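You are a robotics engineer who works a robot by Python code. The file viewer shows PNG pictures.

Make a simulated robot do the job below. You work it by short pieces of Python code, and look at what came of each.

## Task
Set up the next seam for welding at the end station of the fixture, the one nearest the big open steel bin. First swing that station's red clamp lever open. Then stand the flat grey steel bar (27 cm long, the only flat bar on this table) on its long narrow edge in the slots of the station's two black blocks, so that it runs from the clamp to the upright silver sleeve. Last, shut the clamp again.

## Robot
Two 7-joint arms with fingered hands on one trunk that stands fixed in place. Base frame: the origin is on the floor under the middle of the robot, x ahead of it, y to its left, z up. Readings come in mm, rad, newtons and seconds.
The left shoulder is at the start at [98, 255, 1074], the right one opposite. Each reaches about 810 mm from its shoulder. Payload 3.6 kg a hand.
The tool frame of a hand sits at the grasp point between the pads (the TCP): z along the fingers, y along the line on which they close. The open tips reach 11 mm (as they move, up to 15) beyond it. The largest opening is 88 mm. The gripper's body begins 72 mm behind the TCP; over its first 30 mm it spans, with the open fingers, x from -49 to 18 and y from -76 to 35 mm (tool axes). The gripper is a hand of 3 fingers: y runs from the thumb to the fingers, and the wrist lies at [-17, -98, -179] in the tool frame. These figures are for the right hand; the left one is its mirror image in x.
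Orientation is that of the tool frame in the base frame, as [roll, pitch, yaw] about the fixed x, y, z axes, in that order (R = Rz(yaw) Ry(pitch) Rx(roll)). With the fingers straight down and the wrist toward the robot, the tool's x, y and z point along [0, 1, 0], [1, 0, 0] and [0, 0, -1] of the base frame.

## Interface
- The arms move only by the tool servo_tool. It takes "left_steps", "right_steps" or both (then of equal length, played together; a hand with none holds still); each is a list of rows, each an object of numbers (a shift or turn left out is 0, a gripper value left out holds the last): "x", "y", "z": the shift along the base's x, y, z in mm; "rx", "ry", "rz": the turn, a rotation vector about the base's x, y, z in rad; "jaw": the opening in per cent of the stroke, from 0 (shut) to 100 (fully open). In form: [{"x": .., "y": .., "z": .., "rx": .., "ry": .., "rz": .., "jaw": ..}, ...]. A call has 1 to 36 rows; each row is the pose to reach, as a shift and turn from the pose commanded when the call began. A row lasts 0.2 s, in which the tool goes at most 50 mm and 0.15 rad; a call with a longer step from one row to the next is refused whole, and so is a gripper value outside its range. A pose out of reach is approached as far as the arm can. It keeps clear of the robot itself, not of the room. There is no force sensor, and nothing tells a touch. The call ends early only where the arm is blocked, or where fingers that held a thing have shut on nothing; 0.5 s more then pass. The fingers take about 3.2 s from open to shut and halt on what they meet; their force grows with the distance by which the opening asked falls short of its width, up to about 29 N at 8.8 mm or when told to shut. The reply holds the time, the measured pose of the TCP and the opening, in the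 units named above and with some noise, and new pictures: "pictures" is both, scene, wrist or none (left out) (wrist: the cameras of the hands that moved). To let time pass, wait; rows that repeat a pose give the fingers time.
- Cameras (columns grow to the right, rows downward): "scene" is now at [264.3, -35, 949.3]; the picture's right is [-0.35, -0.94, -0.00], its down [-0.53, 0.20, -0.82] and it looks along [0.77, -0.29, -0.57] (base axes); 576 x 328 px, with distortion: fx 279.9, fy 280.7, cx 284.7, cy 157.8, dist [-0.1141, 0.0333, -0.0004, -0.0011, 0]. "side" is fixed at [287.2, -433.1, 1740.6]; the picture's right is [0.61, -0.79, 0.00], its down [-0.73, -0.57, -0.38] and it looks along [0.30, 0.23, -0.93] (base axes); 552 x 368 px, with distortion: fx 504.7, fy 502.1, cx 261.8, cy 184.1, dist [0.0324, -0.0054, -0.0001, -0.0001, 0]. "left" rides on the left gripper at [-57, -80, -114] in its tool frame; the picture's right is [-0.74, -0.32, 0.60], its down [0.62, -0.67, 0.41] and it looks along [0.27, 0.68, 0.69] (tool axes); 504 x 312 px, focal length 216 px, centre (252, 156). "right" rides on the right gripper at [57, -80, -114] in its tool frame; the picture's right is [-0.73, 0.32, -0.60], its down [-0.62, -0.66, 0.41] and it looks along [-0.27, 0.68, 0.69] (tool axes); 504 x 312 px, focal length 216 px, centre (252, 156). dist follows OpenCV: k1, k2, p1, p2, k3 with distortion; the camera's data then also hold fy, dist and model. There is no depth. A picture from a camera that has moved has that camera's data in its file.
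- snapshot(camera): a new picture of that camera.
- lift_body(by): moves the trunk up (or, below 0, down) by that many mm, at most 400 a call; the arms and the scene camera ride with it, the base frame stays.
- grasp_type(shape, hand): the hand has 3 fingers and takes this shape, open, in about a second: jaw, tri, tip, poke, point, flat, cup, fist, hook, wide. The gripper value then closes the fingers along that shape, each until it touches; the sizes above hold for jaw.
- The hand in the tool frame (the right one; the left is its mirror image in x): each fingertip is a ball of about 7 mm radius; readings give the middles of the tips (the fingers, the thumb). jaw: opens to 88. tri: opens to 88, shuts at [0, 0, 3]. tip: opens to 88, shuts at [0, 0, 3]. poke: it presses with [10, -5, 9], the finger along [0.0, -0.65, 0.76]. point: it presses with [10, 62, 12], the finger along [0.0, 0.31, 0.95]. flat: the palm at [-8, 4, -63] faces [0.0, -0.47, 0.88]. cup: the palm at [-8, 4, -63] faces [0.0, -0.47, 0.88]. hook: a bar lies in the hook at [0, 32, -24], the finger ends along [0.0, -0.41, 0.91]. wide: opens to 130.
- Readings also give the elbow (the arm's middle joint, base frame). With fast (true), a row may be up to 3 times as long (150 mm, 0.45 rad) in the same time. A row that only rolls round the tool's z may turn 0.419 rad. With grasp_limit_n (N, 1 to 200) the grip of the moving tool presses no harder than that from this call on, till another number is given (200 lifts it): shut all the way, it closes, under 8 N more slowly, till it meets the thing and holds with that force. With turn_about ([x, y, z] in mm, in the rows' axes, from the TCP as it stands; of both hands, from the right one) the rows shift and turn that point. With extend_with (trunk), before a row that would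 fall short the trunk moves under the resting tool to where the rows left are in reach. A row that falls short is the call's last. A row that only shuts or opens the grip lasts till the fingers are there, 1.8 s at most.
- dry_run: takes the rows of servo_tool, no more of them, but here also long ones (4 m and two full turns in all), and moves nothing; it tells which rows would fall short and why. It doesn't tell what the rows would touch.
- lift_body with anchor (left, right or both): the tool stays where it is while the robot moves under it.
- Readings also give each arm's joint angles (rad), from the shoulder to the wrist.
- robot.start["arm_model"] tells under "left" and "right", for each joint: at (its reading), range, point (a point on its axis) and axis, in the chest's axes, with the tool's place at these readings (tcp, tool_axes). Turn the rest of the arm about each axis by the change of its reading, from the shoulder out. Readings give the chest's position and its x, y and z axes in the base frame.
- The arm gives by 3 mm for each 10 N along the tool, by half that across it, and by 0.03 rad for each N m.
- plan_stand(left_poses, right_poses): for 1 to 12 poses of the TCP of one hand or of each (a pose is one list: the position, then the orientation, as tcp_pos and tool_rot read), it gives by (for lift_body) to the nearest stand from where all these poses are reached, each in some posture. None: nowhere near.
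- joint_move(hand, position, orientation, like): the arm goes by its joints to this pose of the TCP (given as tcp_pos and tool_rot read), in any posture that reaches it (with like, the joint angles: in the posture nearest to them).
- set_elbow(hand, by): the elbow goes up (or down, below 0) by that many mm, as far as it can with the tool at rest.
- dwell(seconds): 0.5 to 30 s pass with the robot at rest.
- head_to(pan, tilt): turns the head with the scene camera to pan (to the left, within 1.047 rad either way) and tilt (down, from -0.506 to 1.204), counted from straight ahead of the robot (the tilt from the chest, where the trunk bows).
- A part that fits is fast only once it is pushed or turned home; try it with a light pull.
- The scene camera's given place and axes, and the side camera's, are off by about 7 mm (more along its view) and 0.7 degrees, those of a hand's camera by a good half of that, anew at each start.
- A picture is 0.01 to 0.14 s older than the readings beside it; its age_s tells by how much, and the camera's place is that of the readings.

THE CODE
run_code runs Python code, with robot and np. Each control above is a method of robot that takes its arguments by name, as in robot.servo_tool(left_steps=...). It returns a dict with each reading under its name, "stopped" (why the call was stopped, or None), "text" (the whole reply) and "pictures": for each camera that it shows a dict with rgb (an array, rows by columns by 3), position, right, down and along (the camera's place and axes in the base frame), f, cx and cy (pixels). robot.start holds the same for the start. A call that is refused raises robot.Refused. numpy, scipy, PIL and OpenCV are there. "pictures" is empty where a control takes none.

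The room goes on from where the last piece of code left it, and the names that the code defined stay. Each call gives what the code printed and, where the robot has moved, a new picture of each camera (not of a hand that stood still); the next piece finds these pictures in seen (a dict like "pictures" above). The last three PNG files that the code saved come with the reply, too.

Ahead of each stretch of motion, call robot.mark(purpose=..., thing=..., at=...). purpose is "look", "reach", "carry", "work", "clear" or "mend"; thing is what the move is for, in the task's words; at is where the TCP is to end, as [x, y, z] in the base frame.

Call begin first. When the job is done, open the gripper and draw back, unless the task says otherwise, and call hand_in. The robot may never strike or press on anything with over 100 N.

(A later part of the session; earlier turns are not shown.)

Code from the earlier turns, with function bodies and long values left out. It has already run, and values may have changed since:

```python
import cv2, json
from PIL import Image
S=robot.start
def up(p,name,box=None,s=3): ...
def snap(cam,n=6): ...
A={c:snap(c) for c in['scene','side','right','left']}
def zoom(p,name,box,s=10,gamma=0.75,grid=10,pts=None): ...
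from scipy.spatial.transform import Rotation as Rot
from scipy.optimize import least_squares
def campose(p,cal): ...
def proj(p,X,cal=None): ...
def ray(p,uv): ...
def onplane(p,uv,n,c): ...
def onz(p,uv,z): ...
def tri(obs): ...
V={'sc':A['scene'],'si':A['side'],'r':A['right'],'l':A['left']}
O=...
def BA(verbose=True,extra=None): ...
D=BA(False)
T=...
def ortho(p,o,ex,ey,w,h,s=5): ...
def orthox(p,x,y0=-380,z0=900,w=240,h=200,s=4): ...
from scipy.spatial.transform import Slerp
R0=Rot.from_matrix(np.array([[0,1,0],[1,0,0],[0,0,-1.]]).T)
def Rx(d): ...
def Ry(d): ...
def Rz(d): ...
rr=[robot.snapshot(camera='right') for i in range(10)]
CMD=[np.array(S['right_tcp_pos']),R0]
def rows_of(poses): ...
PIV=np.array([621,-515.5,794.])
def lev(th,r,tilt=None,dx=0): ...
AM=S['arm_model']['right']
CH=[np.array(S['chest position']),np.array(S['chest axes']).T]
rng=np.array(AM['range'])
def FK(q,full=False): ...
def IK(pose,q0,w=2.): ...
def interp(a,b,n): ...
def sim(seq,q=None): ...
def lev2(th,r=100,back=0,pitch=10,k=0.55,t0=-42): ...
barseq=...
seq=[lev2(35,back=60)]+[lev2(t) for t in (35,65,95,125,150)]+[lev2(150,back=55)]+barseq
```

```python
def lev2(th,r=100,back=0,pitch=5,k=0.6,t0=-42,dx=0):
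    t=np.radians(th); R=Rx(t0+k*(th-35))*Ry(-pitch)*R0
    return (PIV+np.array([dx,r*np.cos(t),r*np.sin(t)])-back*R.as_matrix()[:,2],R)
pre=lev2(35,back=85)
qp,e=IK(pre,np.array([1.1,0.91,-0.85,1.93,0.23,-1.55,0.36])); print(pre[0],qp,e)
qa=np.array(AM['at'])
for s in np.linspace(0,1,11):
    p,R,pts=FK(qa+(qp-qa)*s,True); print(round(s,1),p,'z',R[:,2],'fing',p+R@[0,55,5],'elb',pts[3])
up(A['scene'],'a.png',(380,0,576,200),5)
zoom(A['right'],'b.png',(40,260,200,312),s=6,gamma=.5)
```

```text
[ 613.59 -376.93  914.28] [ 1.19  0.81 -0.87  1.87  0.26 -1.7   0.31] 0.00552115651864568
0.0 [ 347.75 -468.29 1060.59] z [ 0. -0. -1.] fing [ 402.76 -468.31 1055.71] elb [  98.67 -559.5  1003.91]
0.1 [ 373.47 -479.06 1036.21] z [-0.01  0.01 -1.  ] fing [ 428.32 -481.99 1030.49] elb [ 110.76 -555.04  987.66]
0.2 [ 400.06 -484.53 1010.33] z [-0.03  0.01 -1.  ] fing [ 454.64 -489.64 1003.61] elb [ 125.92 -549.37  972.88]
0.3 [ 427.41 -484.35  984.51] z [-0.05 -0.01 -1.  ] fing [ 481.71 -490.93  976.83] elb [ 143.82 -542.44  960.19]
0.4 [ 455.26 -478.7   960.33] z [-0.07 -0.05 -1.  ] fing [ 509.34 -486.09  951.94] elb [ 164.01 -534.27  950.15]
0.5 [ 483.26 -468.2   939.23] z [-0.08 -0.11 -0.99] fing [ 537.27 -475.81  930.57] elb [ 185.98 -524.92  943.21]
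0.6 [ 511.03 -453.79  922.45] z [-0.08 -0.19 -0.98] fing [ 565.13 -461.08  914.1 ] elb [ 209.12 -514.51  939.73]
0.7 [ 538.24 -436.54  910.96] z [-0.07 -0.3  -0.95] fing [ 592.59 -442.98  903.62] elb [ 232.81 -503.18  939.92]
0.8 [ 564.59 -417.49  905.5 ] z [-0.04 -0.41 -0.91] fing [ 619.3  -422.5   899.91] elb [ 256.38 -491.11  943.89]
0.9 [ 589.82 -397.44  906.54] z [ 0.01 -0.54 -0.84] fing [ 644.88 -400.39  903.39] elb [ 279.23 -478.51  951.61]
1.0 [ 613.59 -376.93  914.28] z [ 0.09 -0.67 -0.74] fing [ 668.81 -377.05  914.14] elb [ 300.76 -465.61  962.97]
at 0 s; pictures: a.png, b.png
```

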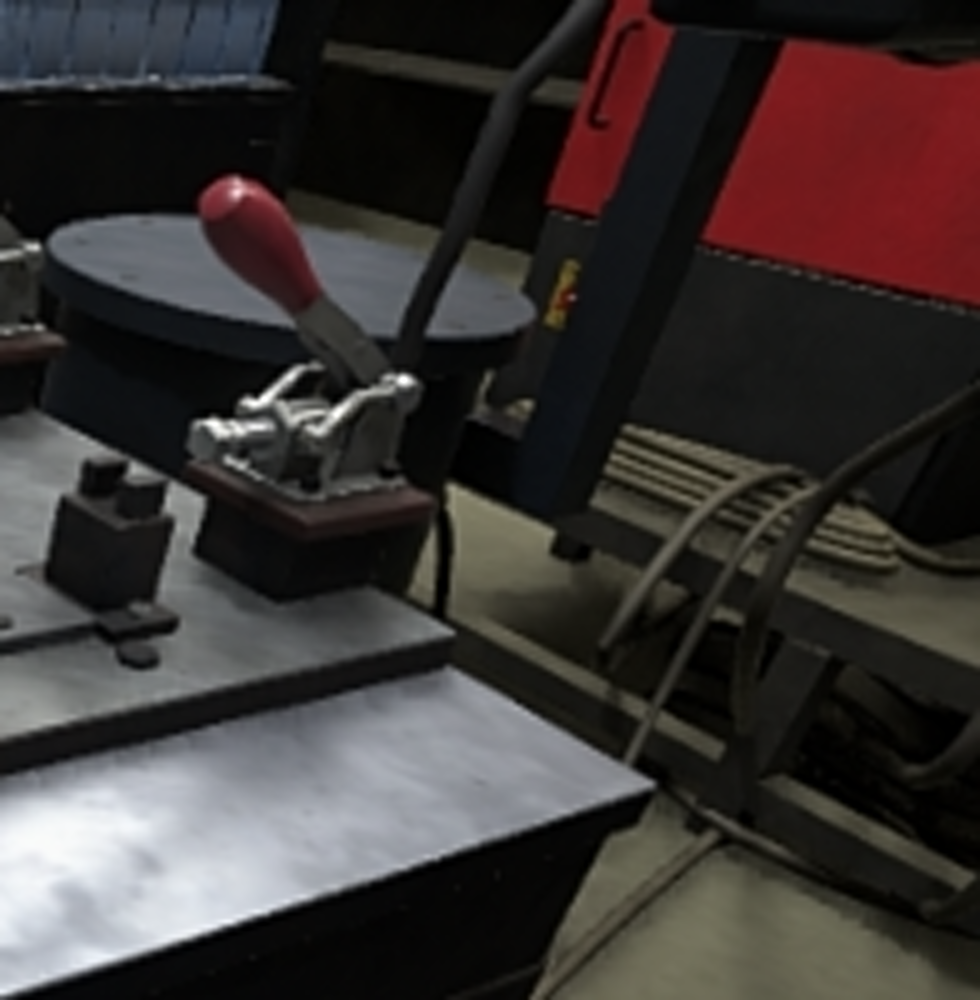

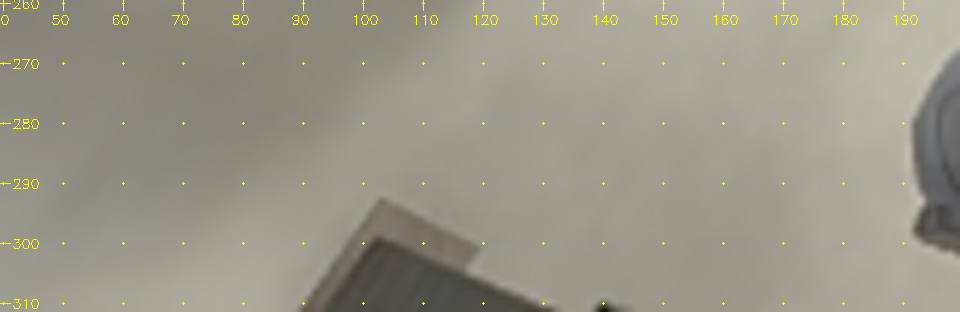

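```python
LOG=[]
def meas(r): return np.array(r['right_tcp_pos']),Rot.from_euler('xyz',r['right_tool_rot'])
def rep(r):
    global LAST
    LAST=r; LOG.append(r); p,R=meas(r)
    print('stopped',r['stopped'],'t',r['clock'],'tcp',p,'err',p-CMD[0],'rot err deg',np.degrees((R*CMD[1].inv()).as_rotvec()),'w',r['right_gripper_width'])
    print('  q',r['right_joint angles'],'tips',r['right_fingertips'],'chest',r['chest position'])
def go(poses,**k):
    r=robot.servo_tool(right_steps=rows_of(poses),**k)
    CMD[0],CMD[1]=np.array(poses[-1][0]),poses[-1][1]
    rep(r)
    if r['stopped']: print(r['text'])
    return r
pre=(pre[0]+np.array([0,-3,17]),pre[1])
qp,e=IK(pre,qp)
robot.mark(purpose='reach',thing='red clamp lever',at=[float(a) for a in lev2(35)[0]])
r=robot.joint_move(hand='right',position=pre[0].tolist(),orientation=pre[1].as_euler('xyz').tolist(),like=qp.tolist())
CMD[0],CMD[1]=pre; rep(r); print(r['text'])
def views(tag,cams=('scene','side','right'),n=6):
    sh={'scene':'sc','side':'si','right':'r','left':'l'}
    for c in cams:
        p=snap(c,n if c!='left' else 12); p['cam']=c; p['tcp']=meas(LAST); p['tips']=np.array(LAST['right_fingertips']); V[sh[c]+tag]=p
views('1')
up(V['r1'],'a.png',s=3)
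```

```text
stopped None t 5.0 tcp [ 613.6 -380.3  931.7] err [ 0.01 -0.37  0.42] rot err deg [ 0.06 -0.06  0.12] w 87.8
  q [1.199, 0.806, -0.81, 1.892, 0.269, -1.744, 0.267] tips [[10.5, 51.2, 2.5], [-10.1, 51.1, 3.0], [0.4, -51.7, 0.4]] chest [82.8, -1.2, 1077.1]
clock: 5.0
left_tcp_pos: [473.9, -48.4, 1184.7]
left_tool_rot: [-3.139, 0.001, 1.57]
left_gripper_width: 87.5
left_shape: jaw
left_fingertips: [[-9.5, 50.8, 2.6], [10.2, 51.6, 2.9], [0.5, -50.1, 1.1]]
left_joint angles: [2.224, -0.026, -1.086, 1.435, 1.279, -2.018, 1.342]
left_elbow: [374.7, 220.7, 1221.9]
right_tcp_pos: [613.6, -380.3, 931.7]
right_tool_rot: [3.053, 0.732, 1.572]
right_gripper_width: 87.8
right_shape: jaw
right_fingertips: [[10.5, 51.2, 2.5], [-10.1, 51.1, 3.0], [0.4, -51.7, 0.4]]
right_joint angles: [1.199, 0.806, -0.81, 1.892, 0.269, -1.744, 0.267]
right_elbow: [305.6, -463.3, 961.2]
trunk travel left (down, up): [-219.0, 538.0]
chest position: [82.8, -1.2, 1077.1]
chest axes: [[0.9782, 0.0002, -0.2077], [0.0, 1.0, 0.0011], [0.2077, -0.001, 0.9782]]
head pan, tilt: [-0.36, 0.599]
at 5 s; pictures: scene, right, side, a.png
```

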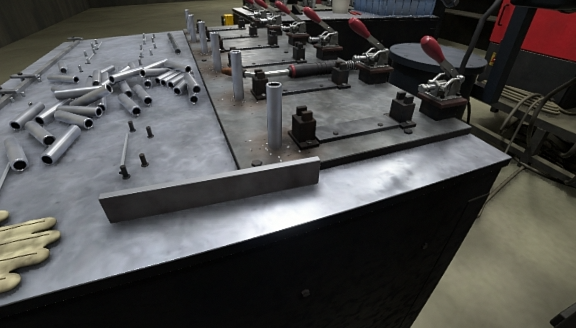

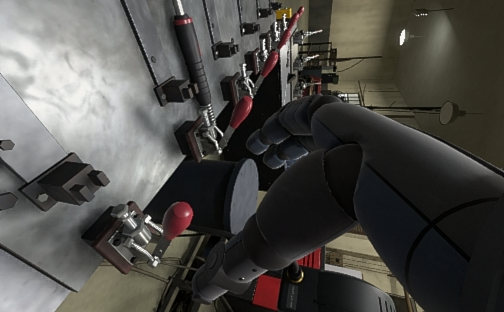

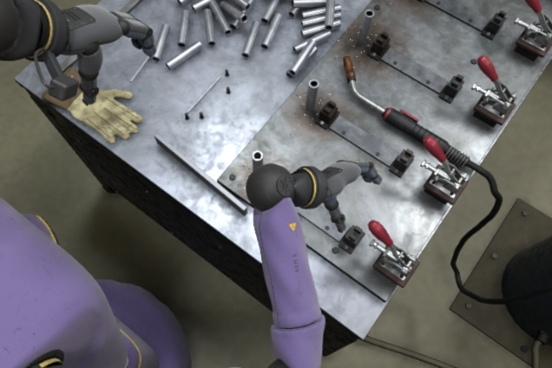

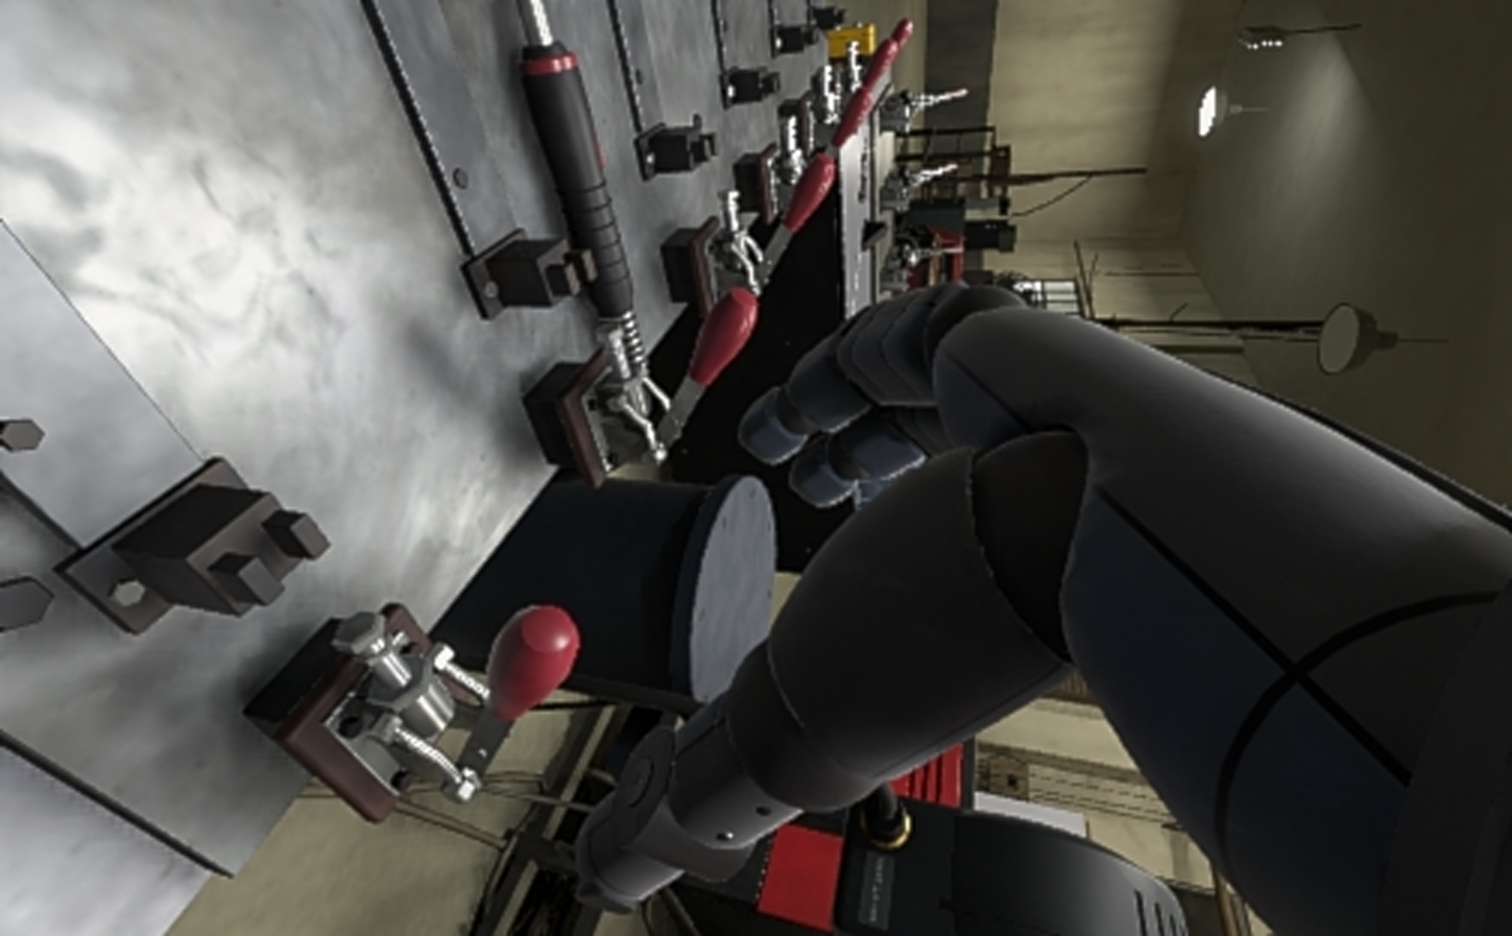

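```python
pts=[proj(V['r1'],D[n]) for n in['scr2','sb2','hex2','plc']]+[proj(V['r1'],tri(T[n])[0]) for n in T]
zoom(V['r1'],'a.png',(0,130,125,220),s=10,pts=pts)
zoom(V['r1'],'b.png',(65,190,205,305),s=9,pts=pts)
p,R=V['si1']['tcp']; tp=p+R.apply(V['si1']['tips'])
zoom(V['si1'],'c.png',(300,145,400,245),pts=list(proj(V['si1'],tp)))
print(proj(V['r1'],tp))
```

```text
[[259.79 142.84]
 [276.98 158.89]
 [215.85 282.06]]
at 5 s; pictures: a.png, b.png, c.png
```

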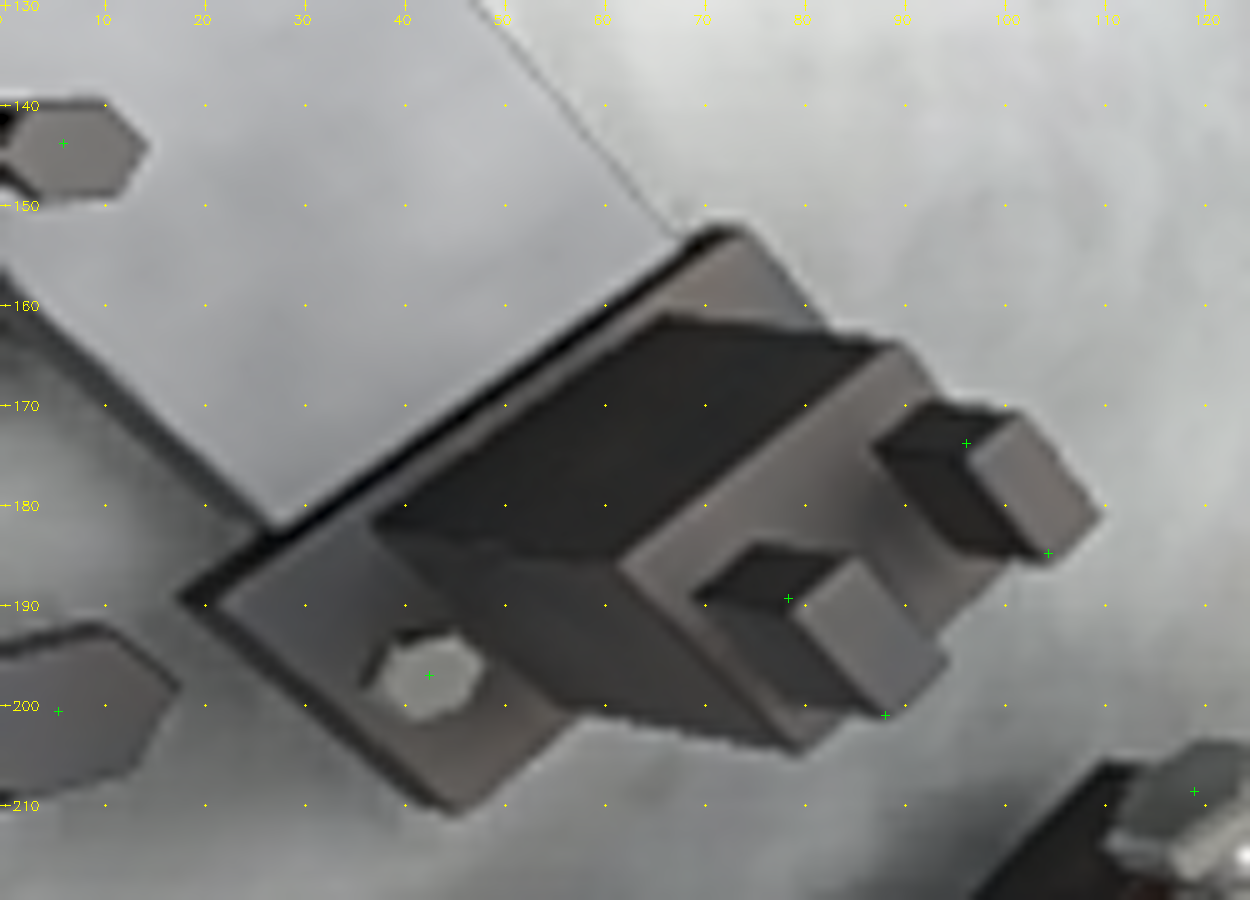

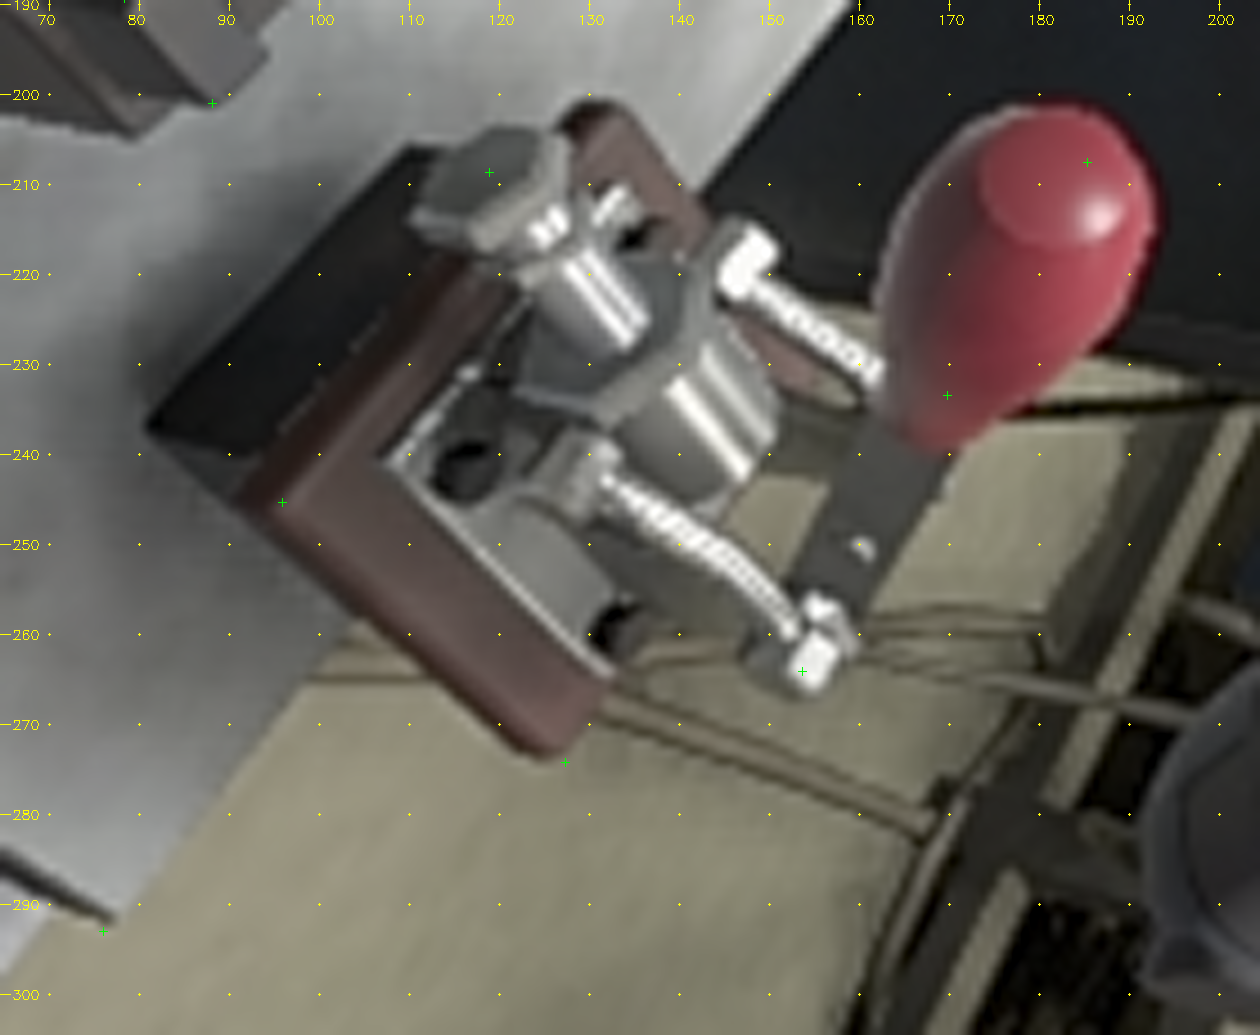

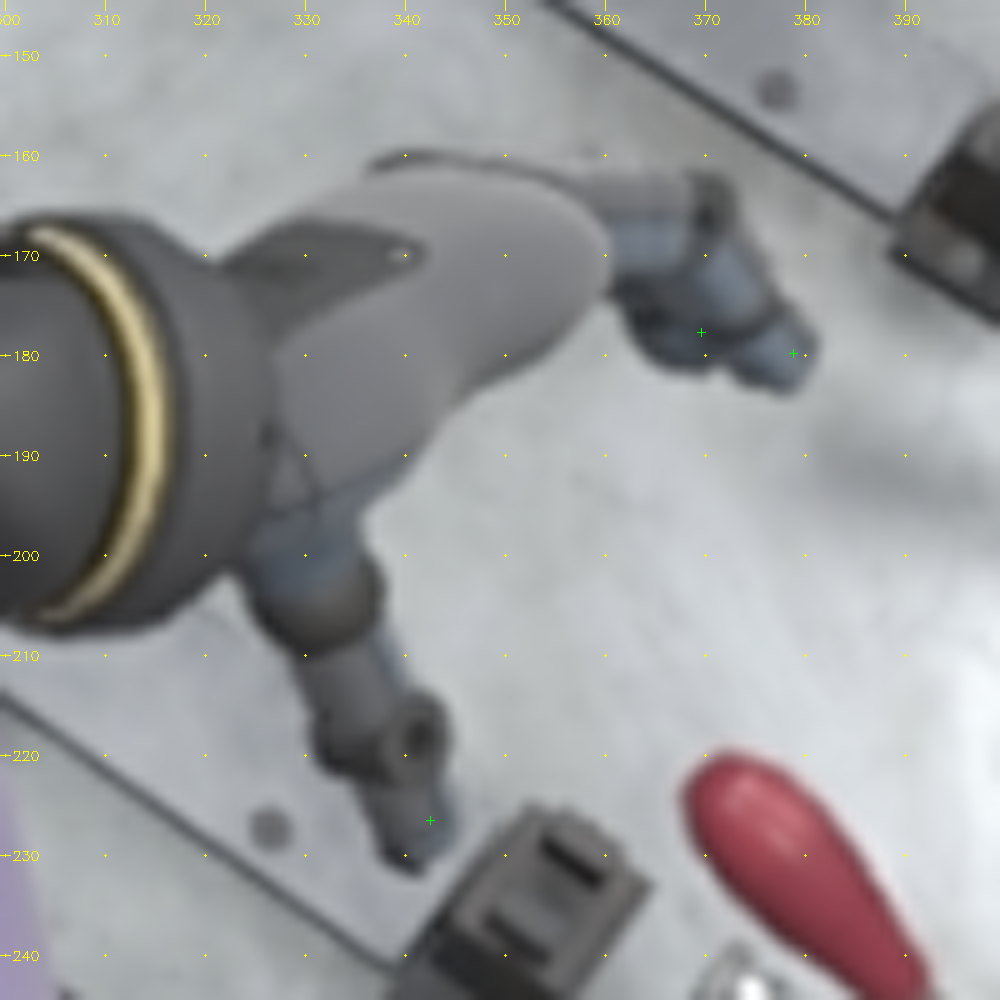

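```python
O['scr2']['r1']=(42.7,197.2); O['sb2']['r1']=(7.2,144.5); O['plc']['r1']=(78.2,292.2)
O['pad']=dict(sc=(420,88),si=(370.8,241.6),r=(205.8,130.8),r1=(117.8,208.8))
D=BA(False)
for n in['sl1','barRtn','barLtn','barRbn','barLbn','hex1','hex2','scr1','scr2','pad']: print(n,D[n],np.abs(tri(O[n])[1]).max().round(2))
T['pivN']['r1']=(153.3,263.5); T['redtip']=dict(sc=(422.8,40),r1=(181.5,209.5),r=(217,104.5))
T['b2_jF_NR']['r1']=(104.3,186.3);T['b2_jF_NL']['r1']=(96,175.2);T['b2_jN_NR']['r1']=(88,201.7);T['b2_jN_NL']['r1']=(78.8,190.2)
T['b2_topNL']=dict(sc=(403.3,105.8),r1=(61.2,186.0),r=(182.3,126.3))
for n,o in T.items():
    x,r=tri(o); print(n,x,np.abs(r).max().round(2))
zt=tri(T['b2_jF_NR'])[0][2]
for uv in[(78.8,190.2),(85.3,184.8),(96,175.2),(101.6,170.4),(88,201.7),(94.6,195.8),(104.3,186.3),(109.8,181)]: print(onz(V['r1'],uv,zt))
zb=tri(T['b2_topNL'])[0][2]
for uv in[(61.2,186),(89.3,163.8),(79.3,205.2)]: print(onz(V['r1'],uv,zb))
```

```text
scene [0.57 1.02 2.88] [ 0.37  0.48 -0.  ]
side [-2.13 -0.06  0.33] [-0.2  -0.24  0.55]
right [ 1.4  -0.31  4.32] [-0.16  0.01 -0.39]
left [-0.98 -0.05 -8.21] [-0.07 -0.02  0.12]
sl1 [ 621.55 -156.46  815.15] 0.12
barRtn [ 531.46 -188.48  738.16] 0.37
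barLtn [549.34  79.86 738.17] 0.39
barRbn [ 531.32 -188.38  700.94] 0.33
barLbn [550.05  80.22 698.83] 0.19
hex1 [ 581.7  -115.43  720.  ] 0.41
hex2 [ 581.52 -388.23  719.95] 0.09
scr1 [ 599.17 -204.56  726.66] 0.23
scr2 [ 598.71 -402.15  726.71] 0.22
pad [ 620.74 -436.66  776.22] 0.43
redbase [ 620.67 -466.69  827.82] 0.65
redtip [ 620.88 -417.12  861.38] 0.92
padtip [ 621.2  -436.99  776.67] 0.17
baseNL [ 591.08 -465.84  754.38] 0.61
baseNR [ 590.62 -534.15  755.81] 0.51
pivN [ 604.43 -518.57  793.2 ] 1.11
b1_topNR [ 605.46 -217.51  756.6 ] 0.31
b1_topNL [ 605.87 -191.73  755.98] 0.21
b1_jN_NR [ 608.31 -212.57  769.53] 0.87
b1_jN_NL [ 608.07 -196.23  769.55] 0.64
b1_jF_NR [ 627.98 -212.42  770.05] 0.23
b1_jF_NL [ 627.86 -196.33  770.23] 0.41
b2_jF_NR [ 626.67 -408.53  771.03] 0.45
b2_jF_NL [ 627.87 -394.54  769.32] 0.7
b2_jN_NR [ 606.68 -408.78  770.96] 0.4
b2_jN_NL [ 608.23 -394.85  768.94] 0.71
b2_topNL [ 605.79 -389.75  754.35] 0.48
[ 607.32 -393.71  771.03]
[ 614.19 -393.91  771.03]
[ 626.74 -393.69  771.03]
[ 633.65 -393.75  771.03]
[ 606.51 -408.79  771.03]
[ 614.03 -409.09  771.03]
[ 626.38 -408.87  771.03]
[ 633.81 -408.82  771.03]
[ 605.88 -389.53  754.35]
[ 636.77 -389.72  754.35]
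[ 605.54 -416.5   754.35]
at 5 s; pictures: none, as the robot has not moved
```

```python
PIV=np.array([620.8,-517.3,793.5])
def ease(n): 
    s=np.arange(1,n+1)/n; return s*s*(3-2*s)
def bez(P,s):
    P=[np.array(p,float) for p in P]
    while len(P)>1: P=[a+(b-a)*s for a,b in zip(P[:-1],P[1:])]
    return P[0]
g=lev2(34.3,r=98,dx=-1)
sl=Slerp([0,1],Rot.concatenate([CMD[1],g[1]]))
n=8
path=[(bez([CMD[0],lev2(34.3,r=98,back=50,dx=-1)[0],g[0]],s),sl(s),100-48*(i+1)/n) for i,s in enumerate(ease(n))]
robot.mark(purpose='reach',thing='red clamp lever',at=g[0].tolist())
go(path+[(g[0],g[1],0)],grasp_limit_n=16)
views('2')
zoom(V['sc2'],'a.png',(350,0,500,125),s=8); up(V['r2'],'b.png',s=3)
```

```text
stopped None t 9.2 tcp [ 619.3 -437.1  849.4] err [-0.5  -0.76  0.67] rot err deg [0.19 0.16 0.1 ] w 13.2
  q [1.012, 0.911, -0.808, 1.791, 0.215, -1.461, 0.321] tips [[9.9, 14.8, 4.3], [-9.2, 15.5, 4.2], [1.4, -13.1, 2.2]] chest [83.1, -1.5, 1077.1]
at 9 s; pictures: scene, right, side, a.png, b.png
```

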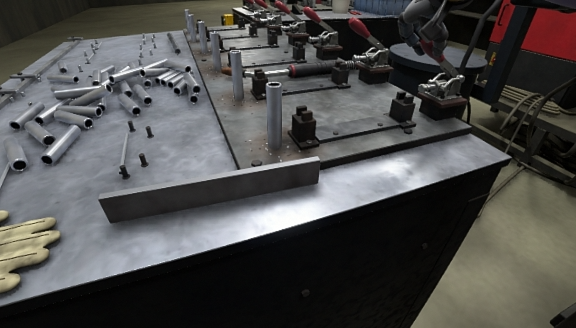

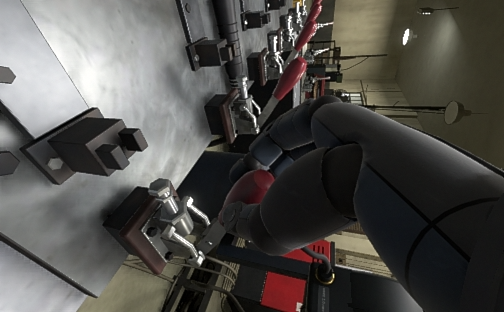

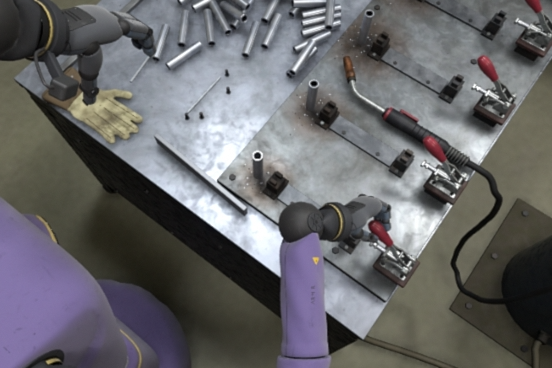

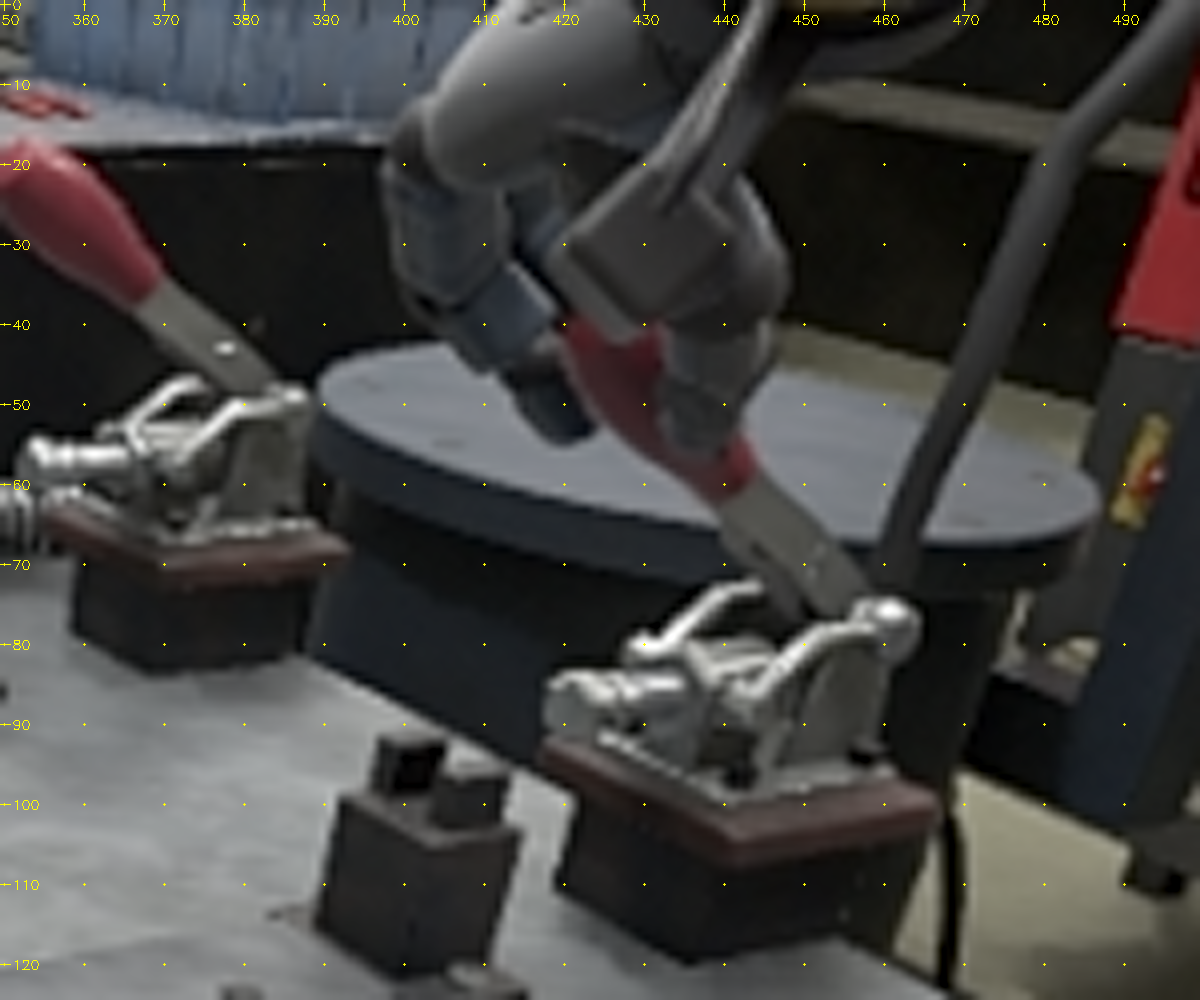

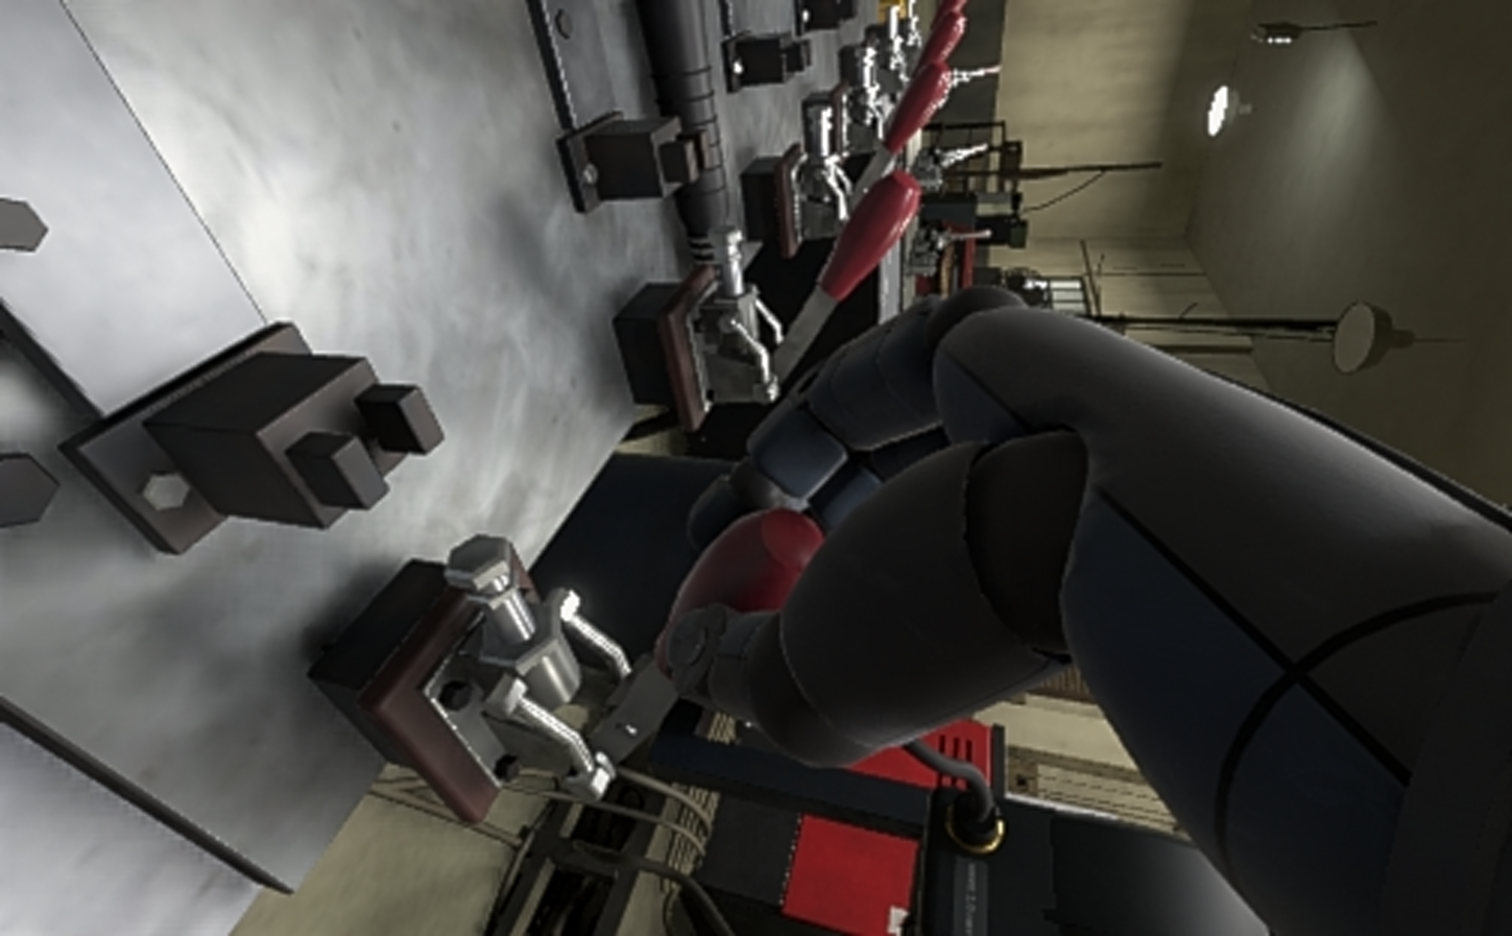

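```python
def arc(t0,t1,step=5,**k):
    n=max(1,int(np.ceil(abs(t1-t0)/step)))
    return [lev2(t0+(t1-t0)*s,r=98,dx=-1,**k) for s in (0.5*ease(n)+0.5*np.arange(1,n+1)/n)]
def lag(th):
    p,R=meas(LAST); e=p-CMD[0]; t=np.radians(th)
    print('  tangential %.1f radial %.1f'%(e@[0,-np.sin(t),np.cos(t)],e@[0,np.cos(t),np.sin(t)])); return e@[0,-np.sin(t),np.cos(t)]
robot.mark(purpose='work',thing='red clamp lever',at=lev2(80,r=98,dx=-1)[0].tolist())
go(arc(34.3,80,4.5)); lag(80)
views('3')
Image.fromarray(orthox(V['sc3'],620.8,z0=940,s=4)).save('a.png'); up(V['r3'],'b.png',s=3)
```

```text
stopped None t 11.9 tcp [ 620.  -500.5  890.6] err [ 0.2  -0.22  0.59] rot err deg [0.22 0.31 0.27] w 13.3
  q [1.012, 1.093, -0.55, 1.602, 0.838, -1.22, 0.19] tips [[9.9, 14.8, 4.3], [-9.2, 15.5, 4.2], [2.3, -12.9, 1.9]] chest [83.0, -1.6, 1077.2]
  tangential 0.3 radial 0.5
at 12 s; pictures: scene, right, side, a.png, b.png
```

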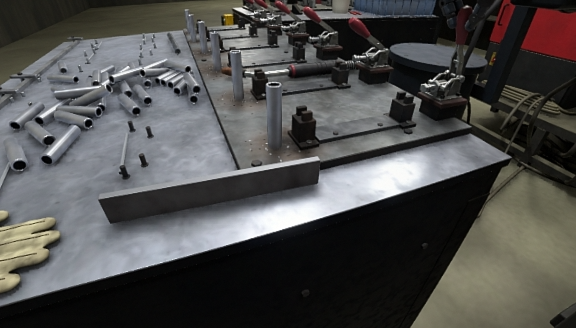

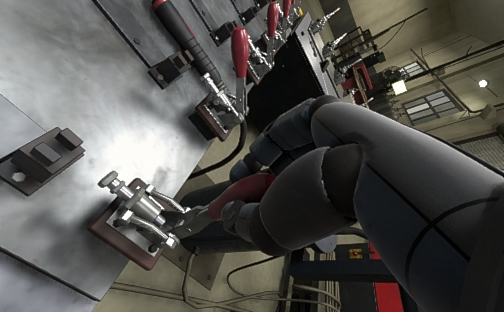

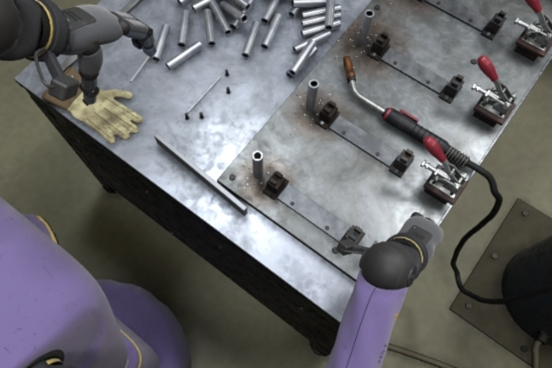

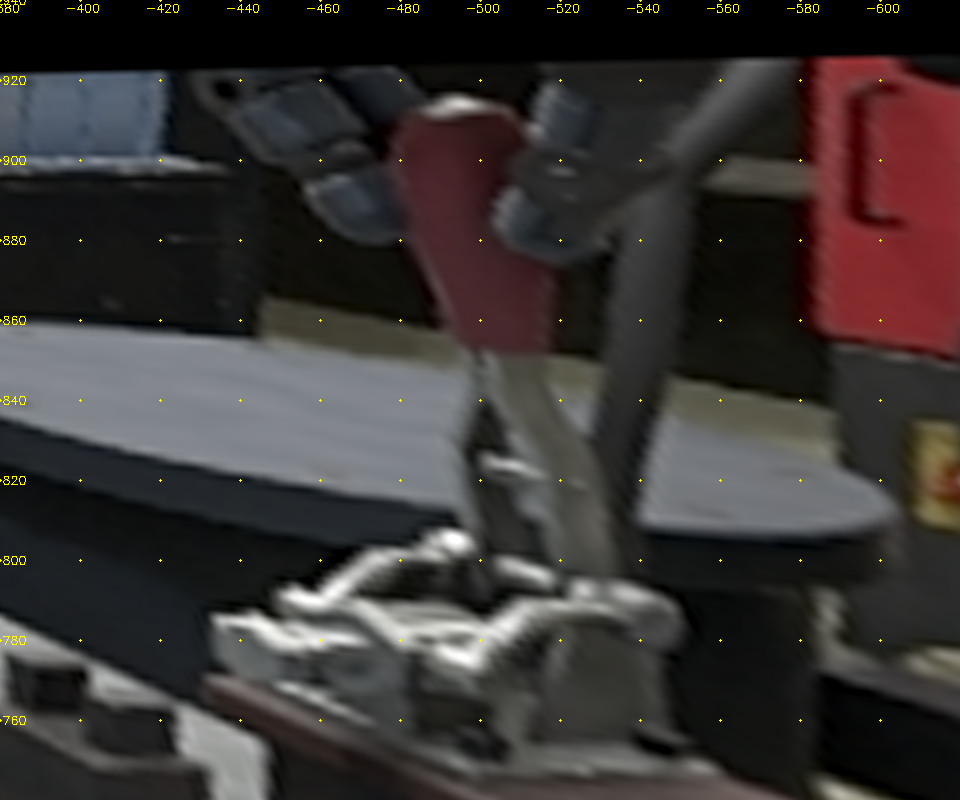

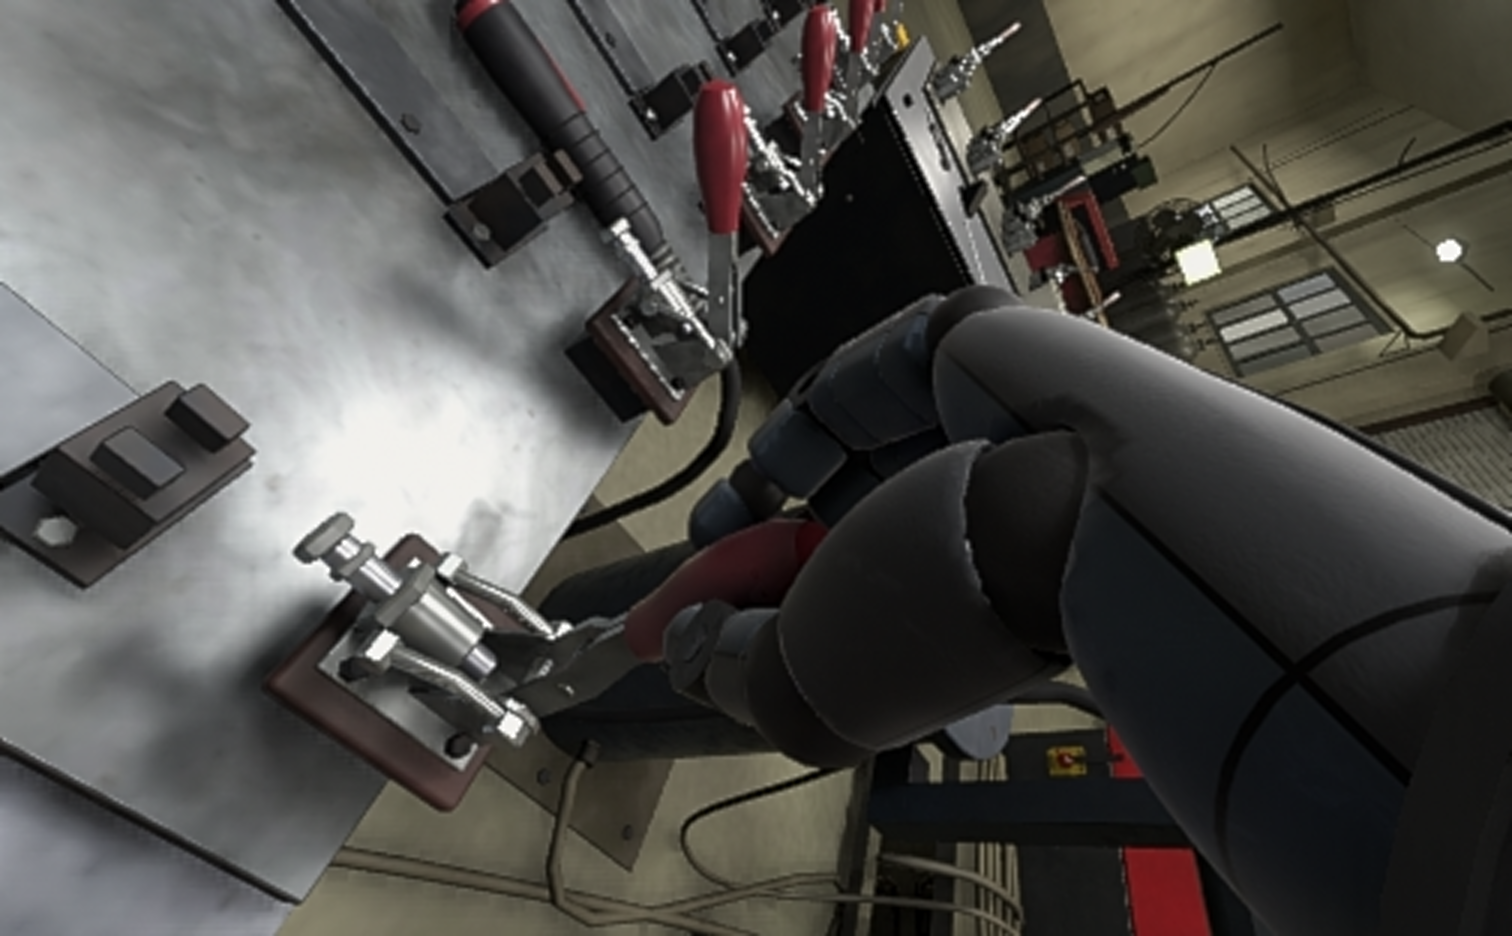

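```python
print('pad',onz(V['r3'],(106.5,177.5),776.3), 'scr2',proj(V['r3'],D['scr2']))
robot.mark(purpose='work',thing='red clamp lever',at=lev2(118,r=98,dx=-1)[0].tolist())
th=80
for t in (94,103,111,118):
    r=go(arc(th,t,4)); th=t; l=lag(t)
    if r['stopped'] or l<-1.0 or abs(r['right_gripper_width']-13.3)>2.5: break
views('4'); print(th)
Image.fromarray(orthox(V['sc4'],620.8,y0=-420,z0=940,s=4)).save('a.png'); up(V['r4'],'b.png',s=3)
```

```text
pad [ 621.48 -444.55  776.3 ] scr2 [ 15.66 175.44]
stopped None t 12.9 tcp [ 619.7 -523.4  890.6] err [-0.1   0.74 -0.66] rot err deg [ 0.07  0.04 -0.16] w 13.3
  q [0.998, 1.11, -0.485, 1.477, 1.016, -1.162, 0.098] tips [[9.9, 14.8, 4.3], [-9.2, 15.5, 4.2], [2.3, -12.9, 1.9]] chest [82.8, -1.6, 1077.3]
  tangential -0.7 radial -0.7
stopped None t 13.8 tcp [ 618.8 -538.   889.6] err [-1.    1.35  0.61] rot err deg [ 0.23  0.1  -0.05] w 13.1
  q [0.997, 1.108, -0.447, 1.377, 1.133, -1.143, 0.014] tips [[9.9, 14.8, 4.3], [-9.2, 15.5, 4.2], [2.3, -12.9, 1.9]] chest [83.0, -1.6, 1077.2]
  tangential -1.4 radial 0.3
103
at 14 s; pictures: scene, right, side, a.png, b.png
```

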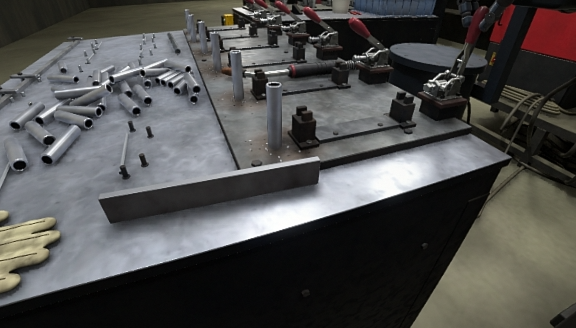

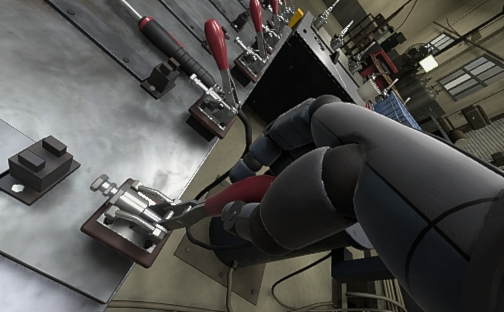

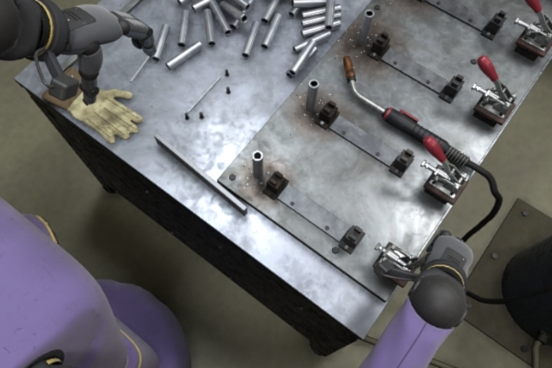

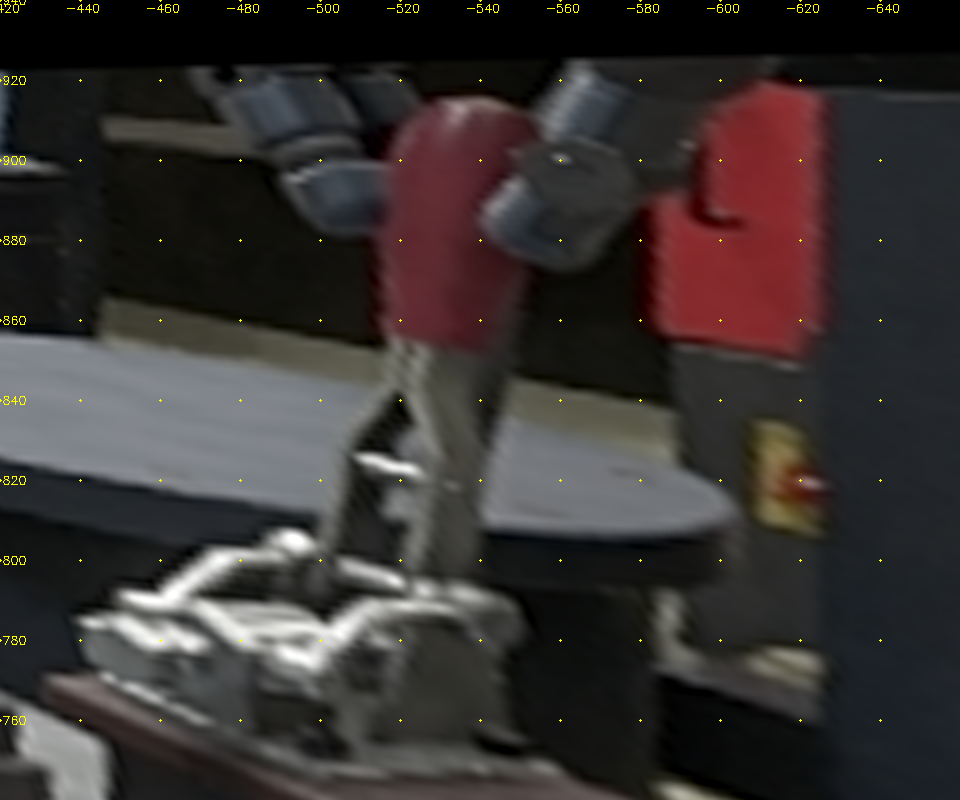

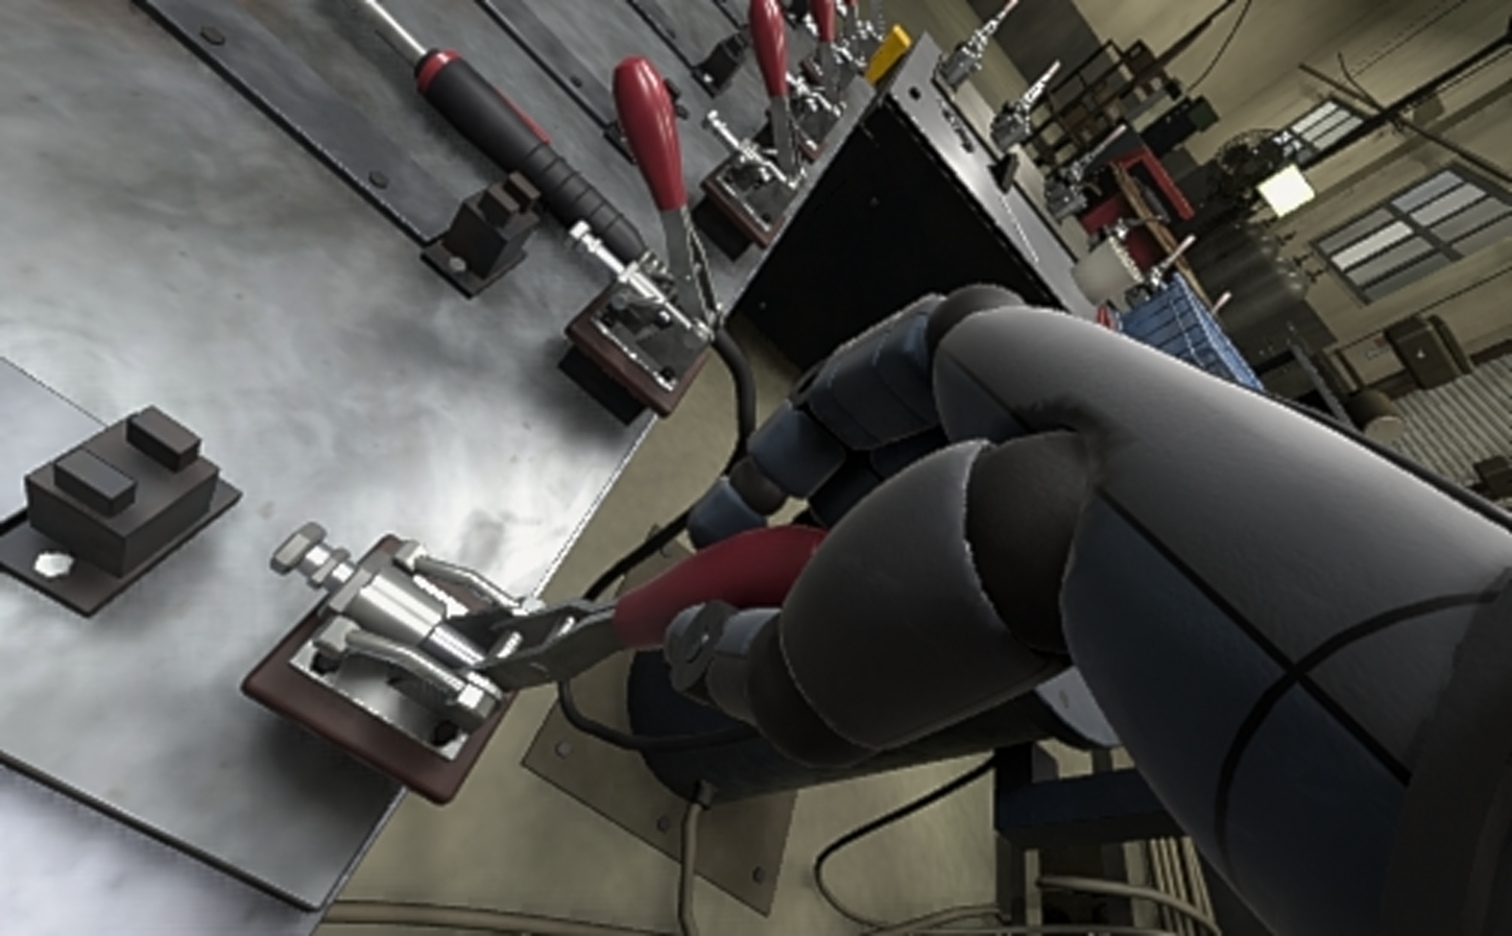

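```python
print('pad',onz(V['r4'],(96.8,180.5),776.3))
for t in (109,115,121):
    r=go(arc(th,t,3)); th=t; l=lag(t)
    if r['stopped'] or l<-2.0 or abs(r['right_gripper_width']-13.3)>1.5 or abs(r['right_fingertips'][2][0]-2.3)>1.5: break
views('5'); print(th)
Image.fromarray(orthox(V['sc5'],620.8,y0=-420,z0=940,s=4)).save('a.png'); up(V['r5'],'b.png',s=3)
```

```text
pad [ 622.21 -449.31  776.3 ]
stopped None t 14.5 tcp [ 619.5 -548.   886.7] err [-0.3   1.21  0.54] rot err deg [ 0.12  0.15 -0.15] w 12.8
  q [0.998, 1.1, -0.424, 1.3, 1.204, -1.138, -0.051] tips [[9.9, 14.8, 4.3], [-9.2, 15.5, 4.2], [2.1, -12.1, 2.9]] chest [83.1, -1.6, 1077.2]
  tangential -1.3 radial 0.1
stopped None t 15.3 tcp [ 620.3 -558.   883.2] err [0.5  0.72 0.88] rot err deg [ 0.3   0.21 -0.08] w 12.7
  q [1.007, 1.084, -0.4, 1.213, 1.274, -1.141, -0.117] tips [[9.9, 14.8, 4.3], [-9.2, 15.5, 4.2], [2.1, -12.1, 2.9]] chest [83.0, -1.6, 1077.2]
  tangential -1.0 radial 0.5
stopped None t 16.1 tcp [ 619.9 -567.2  878.5] err [0.1  0.57 1.  ] rot err deg [ 0.37  0.32 -0.16] w 12.7
  q [1.028, 1.061, -0.38, 1.114, 1.332, -1.157, -0.188] tips [[9.9, 14.8, 4.3], [-9.2, 15.5, 4.2], [1.4, -12.3, 1.6]] chest [82.6, -1.6, 1077.3]
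  tangential -1.0 radial 0.6
121
at 16 s; pictures: scene, right, side, a.png, b.png
```

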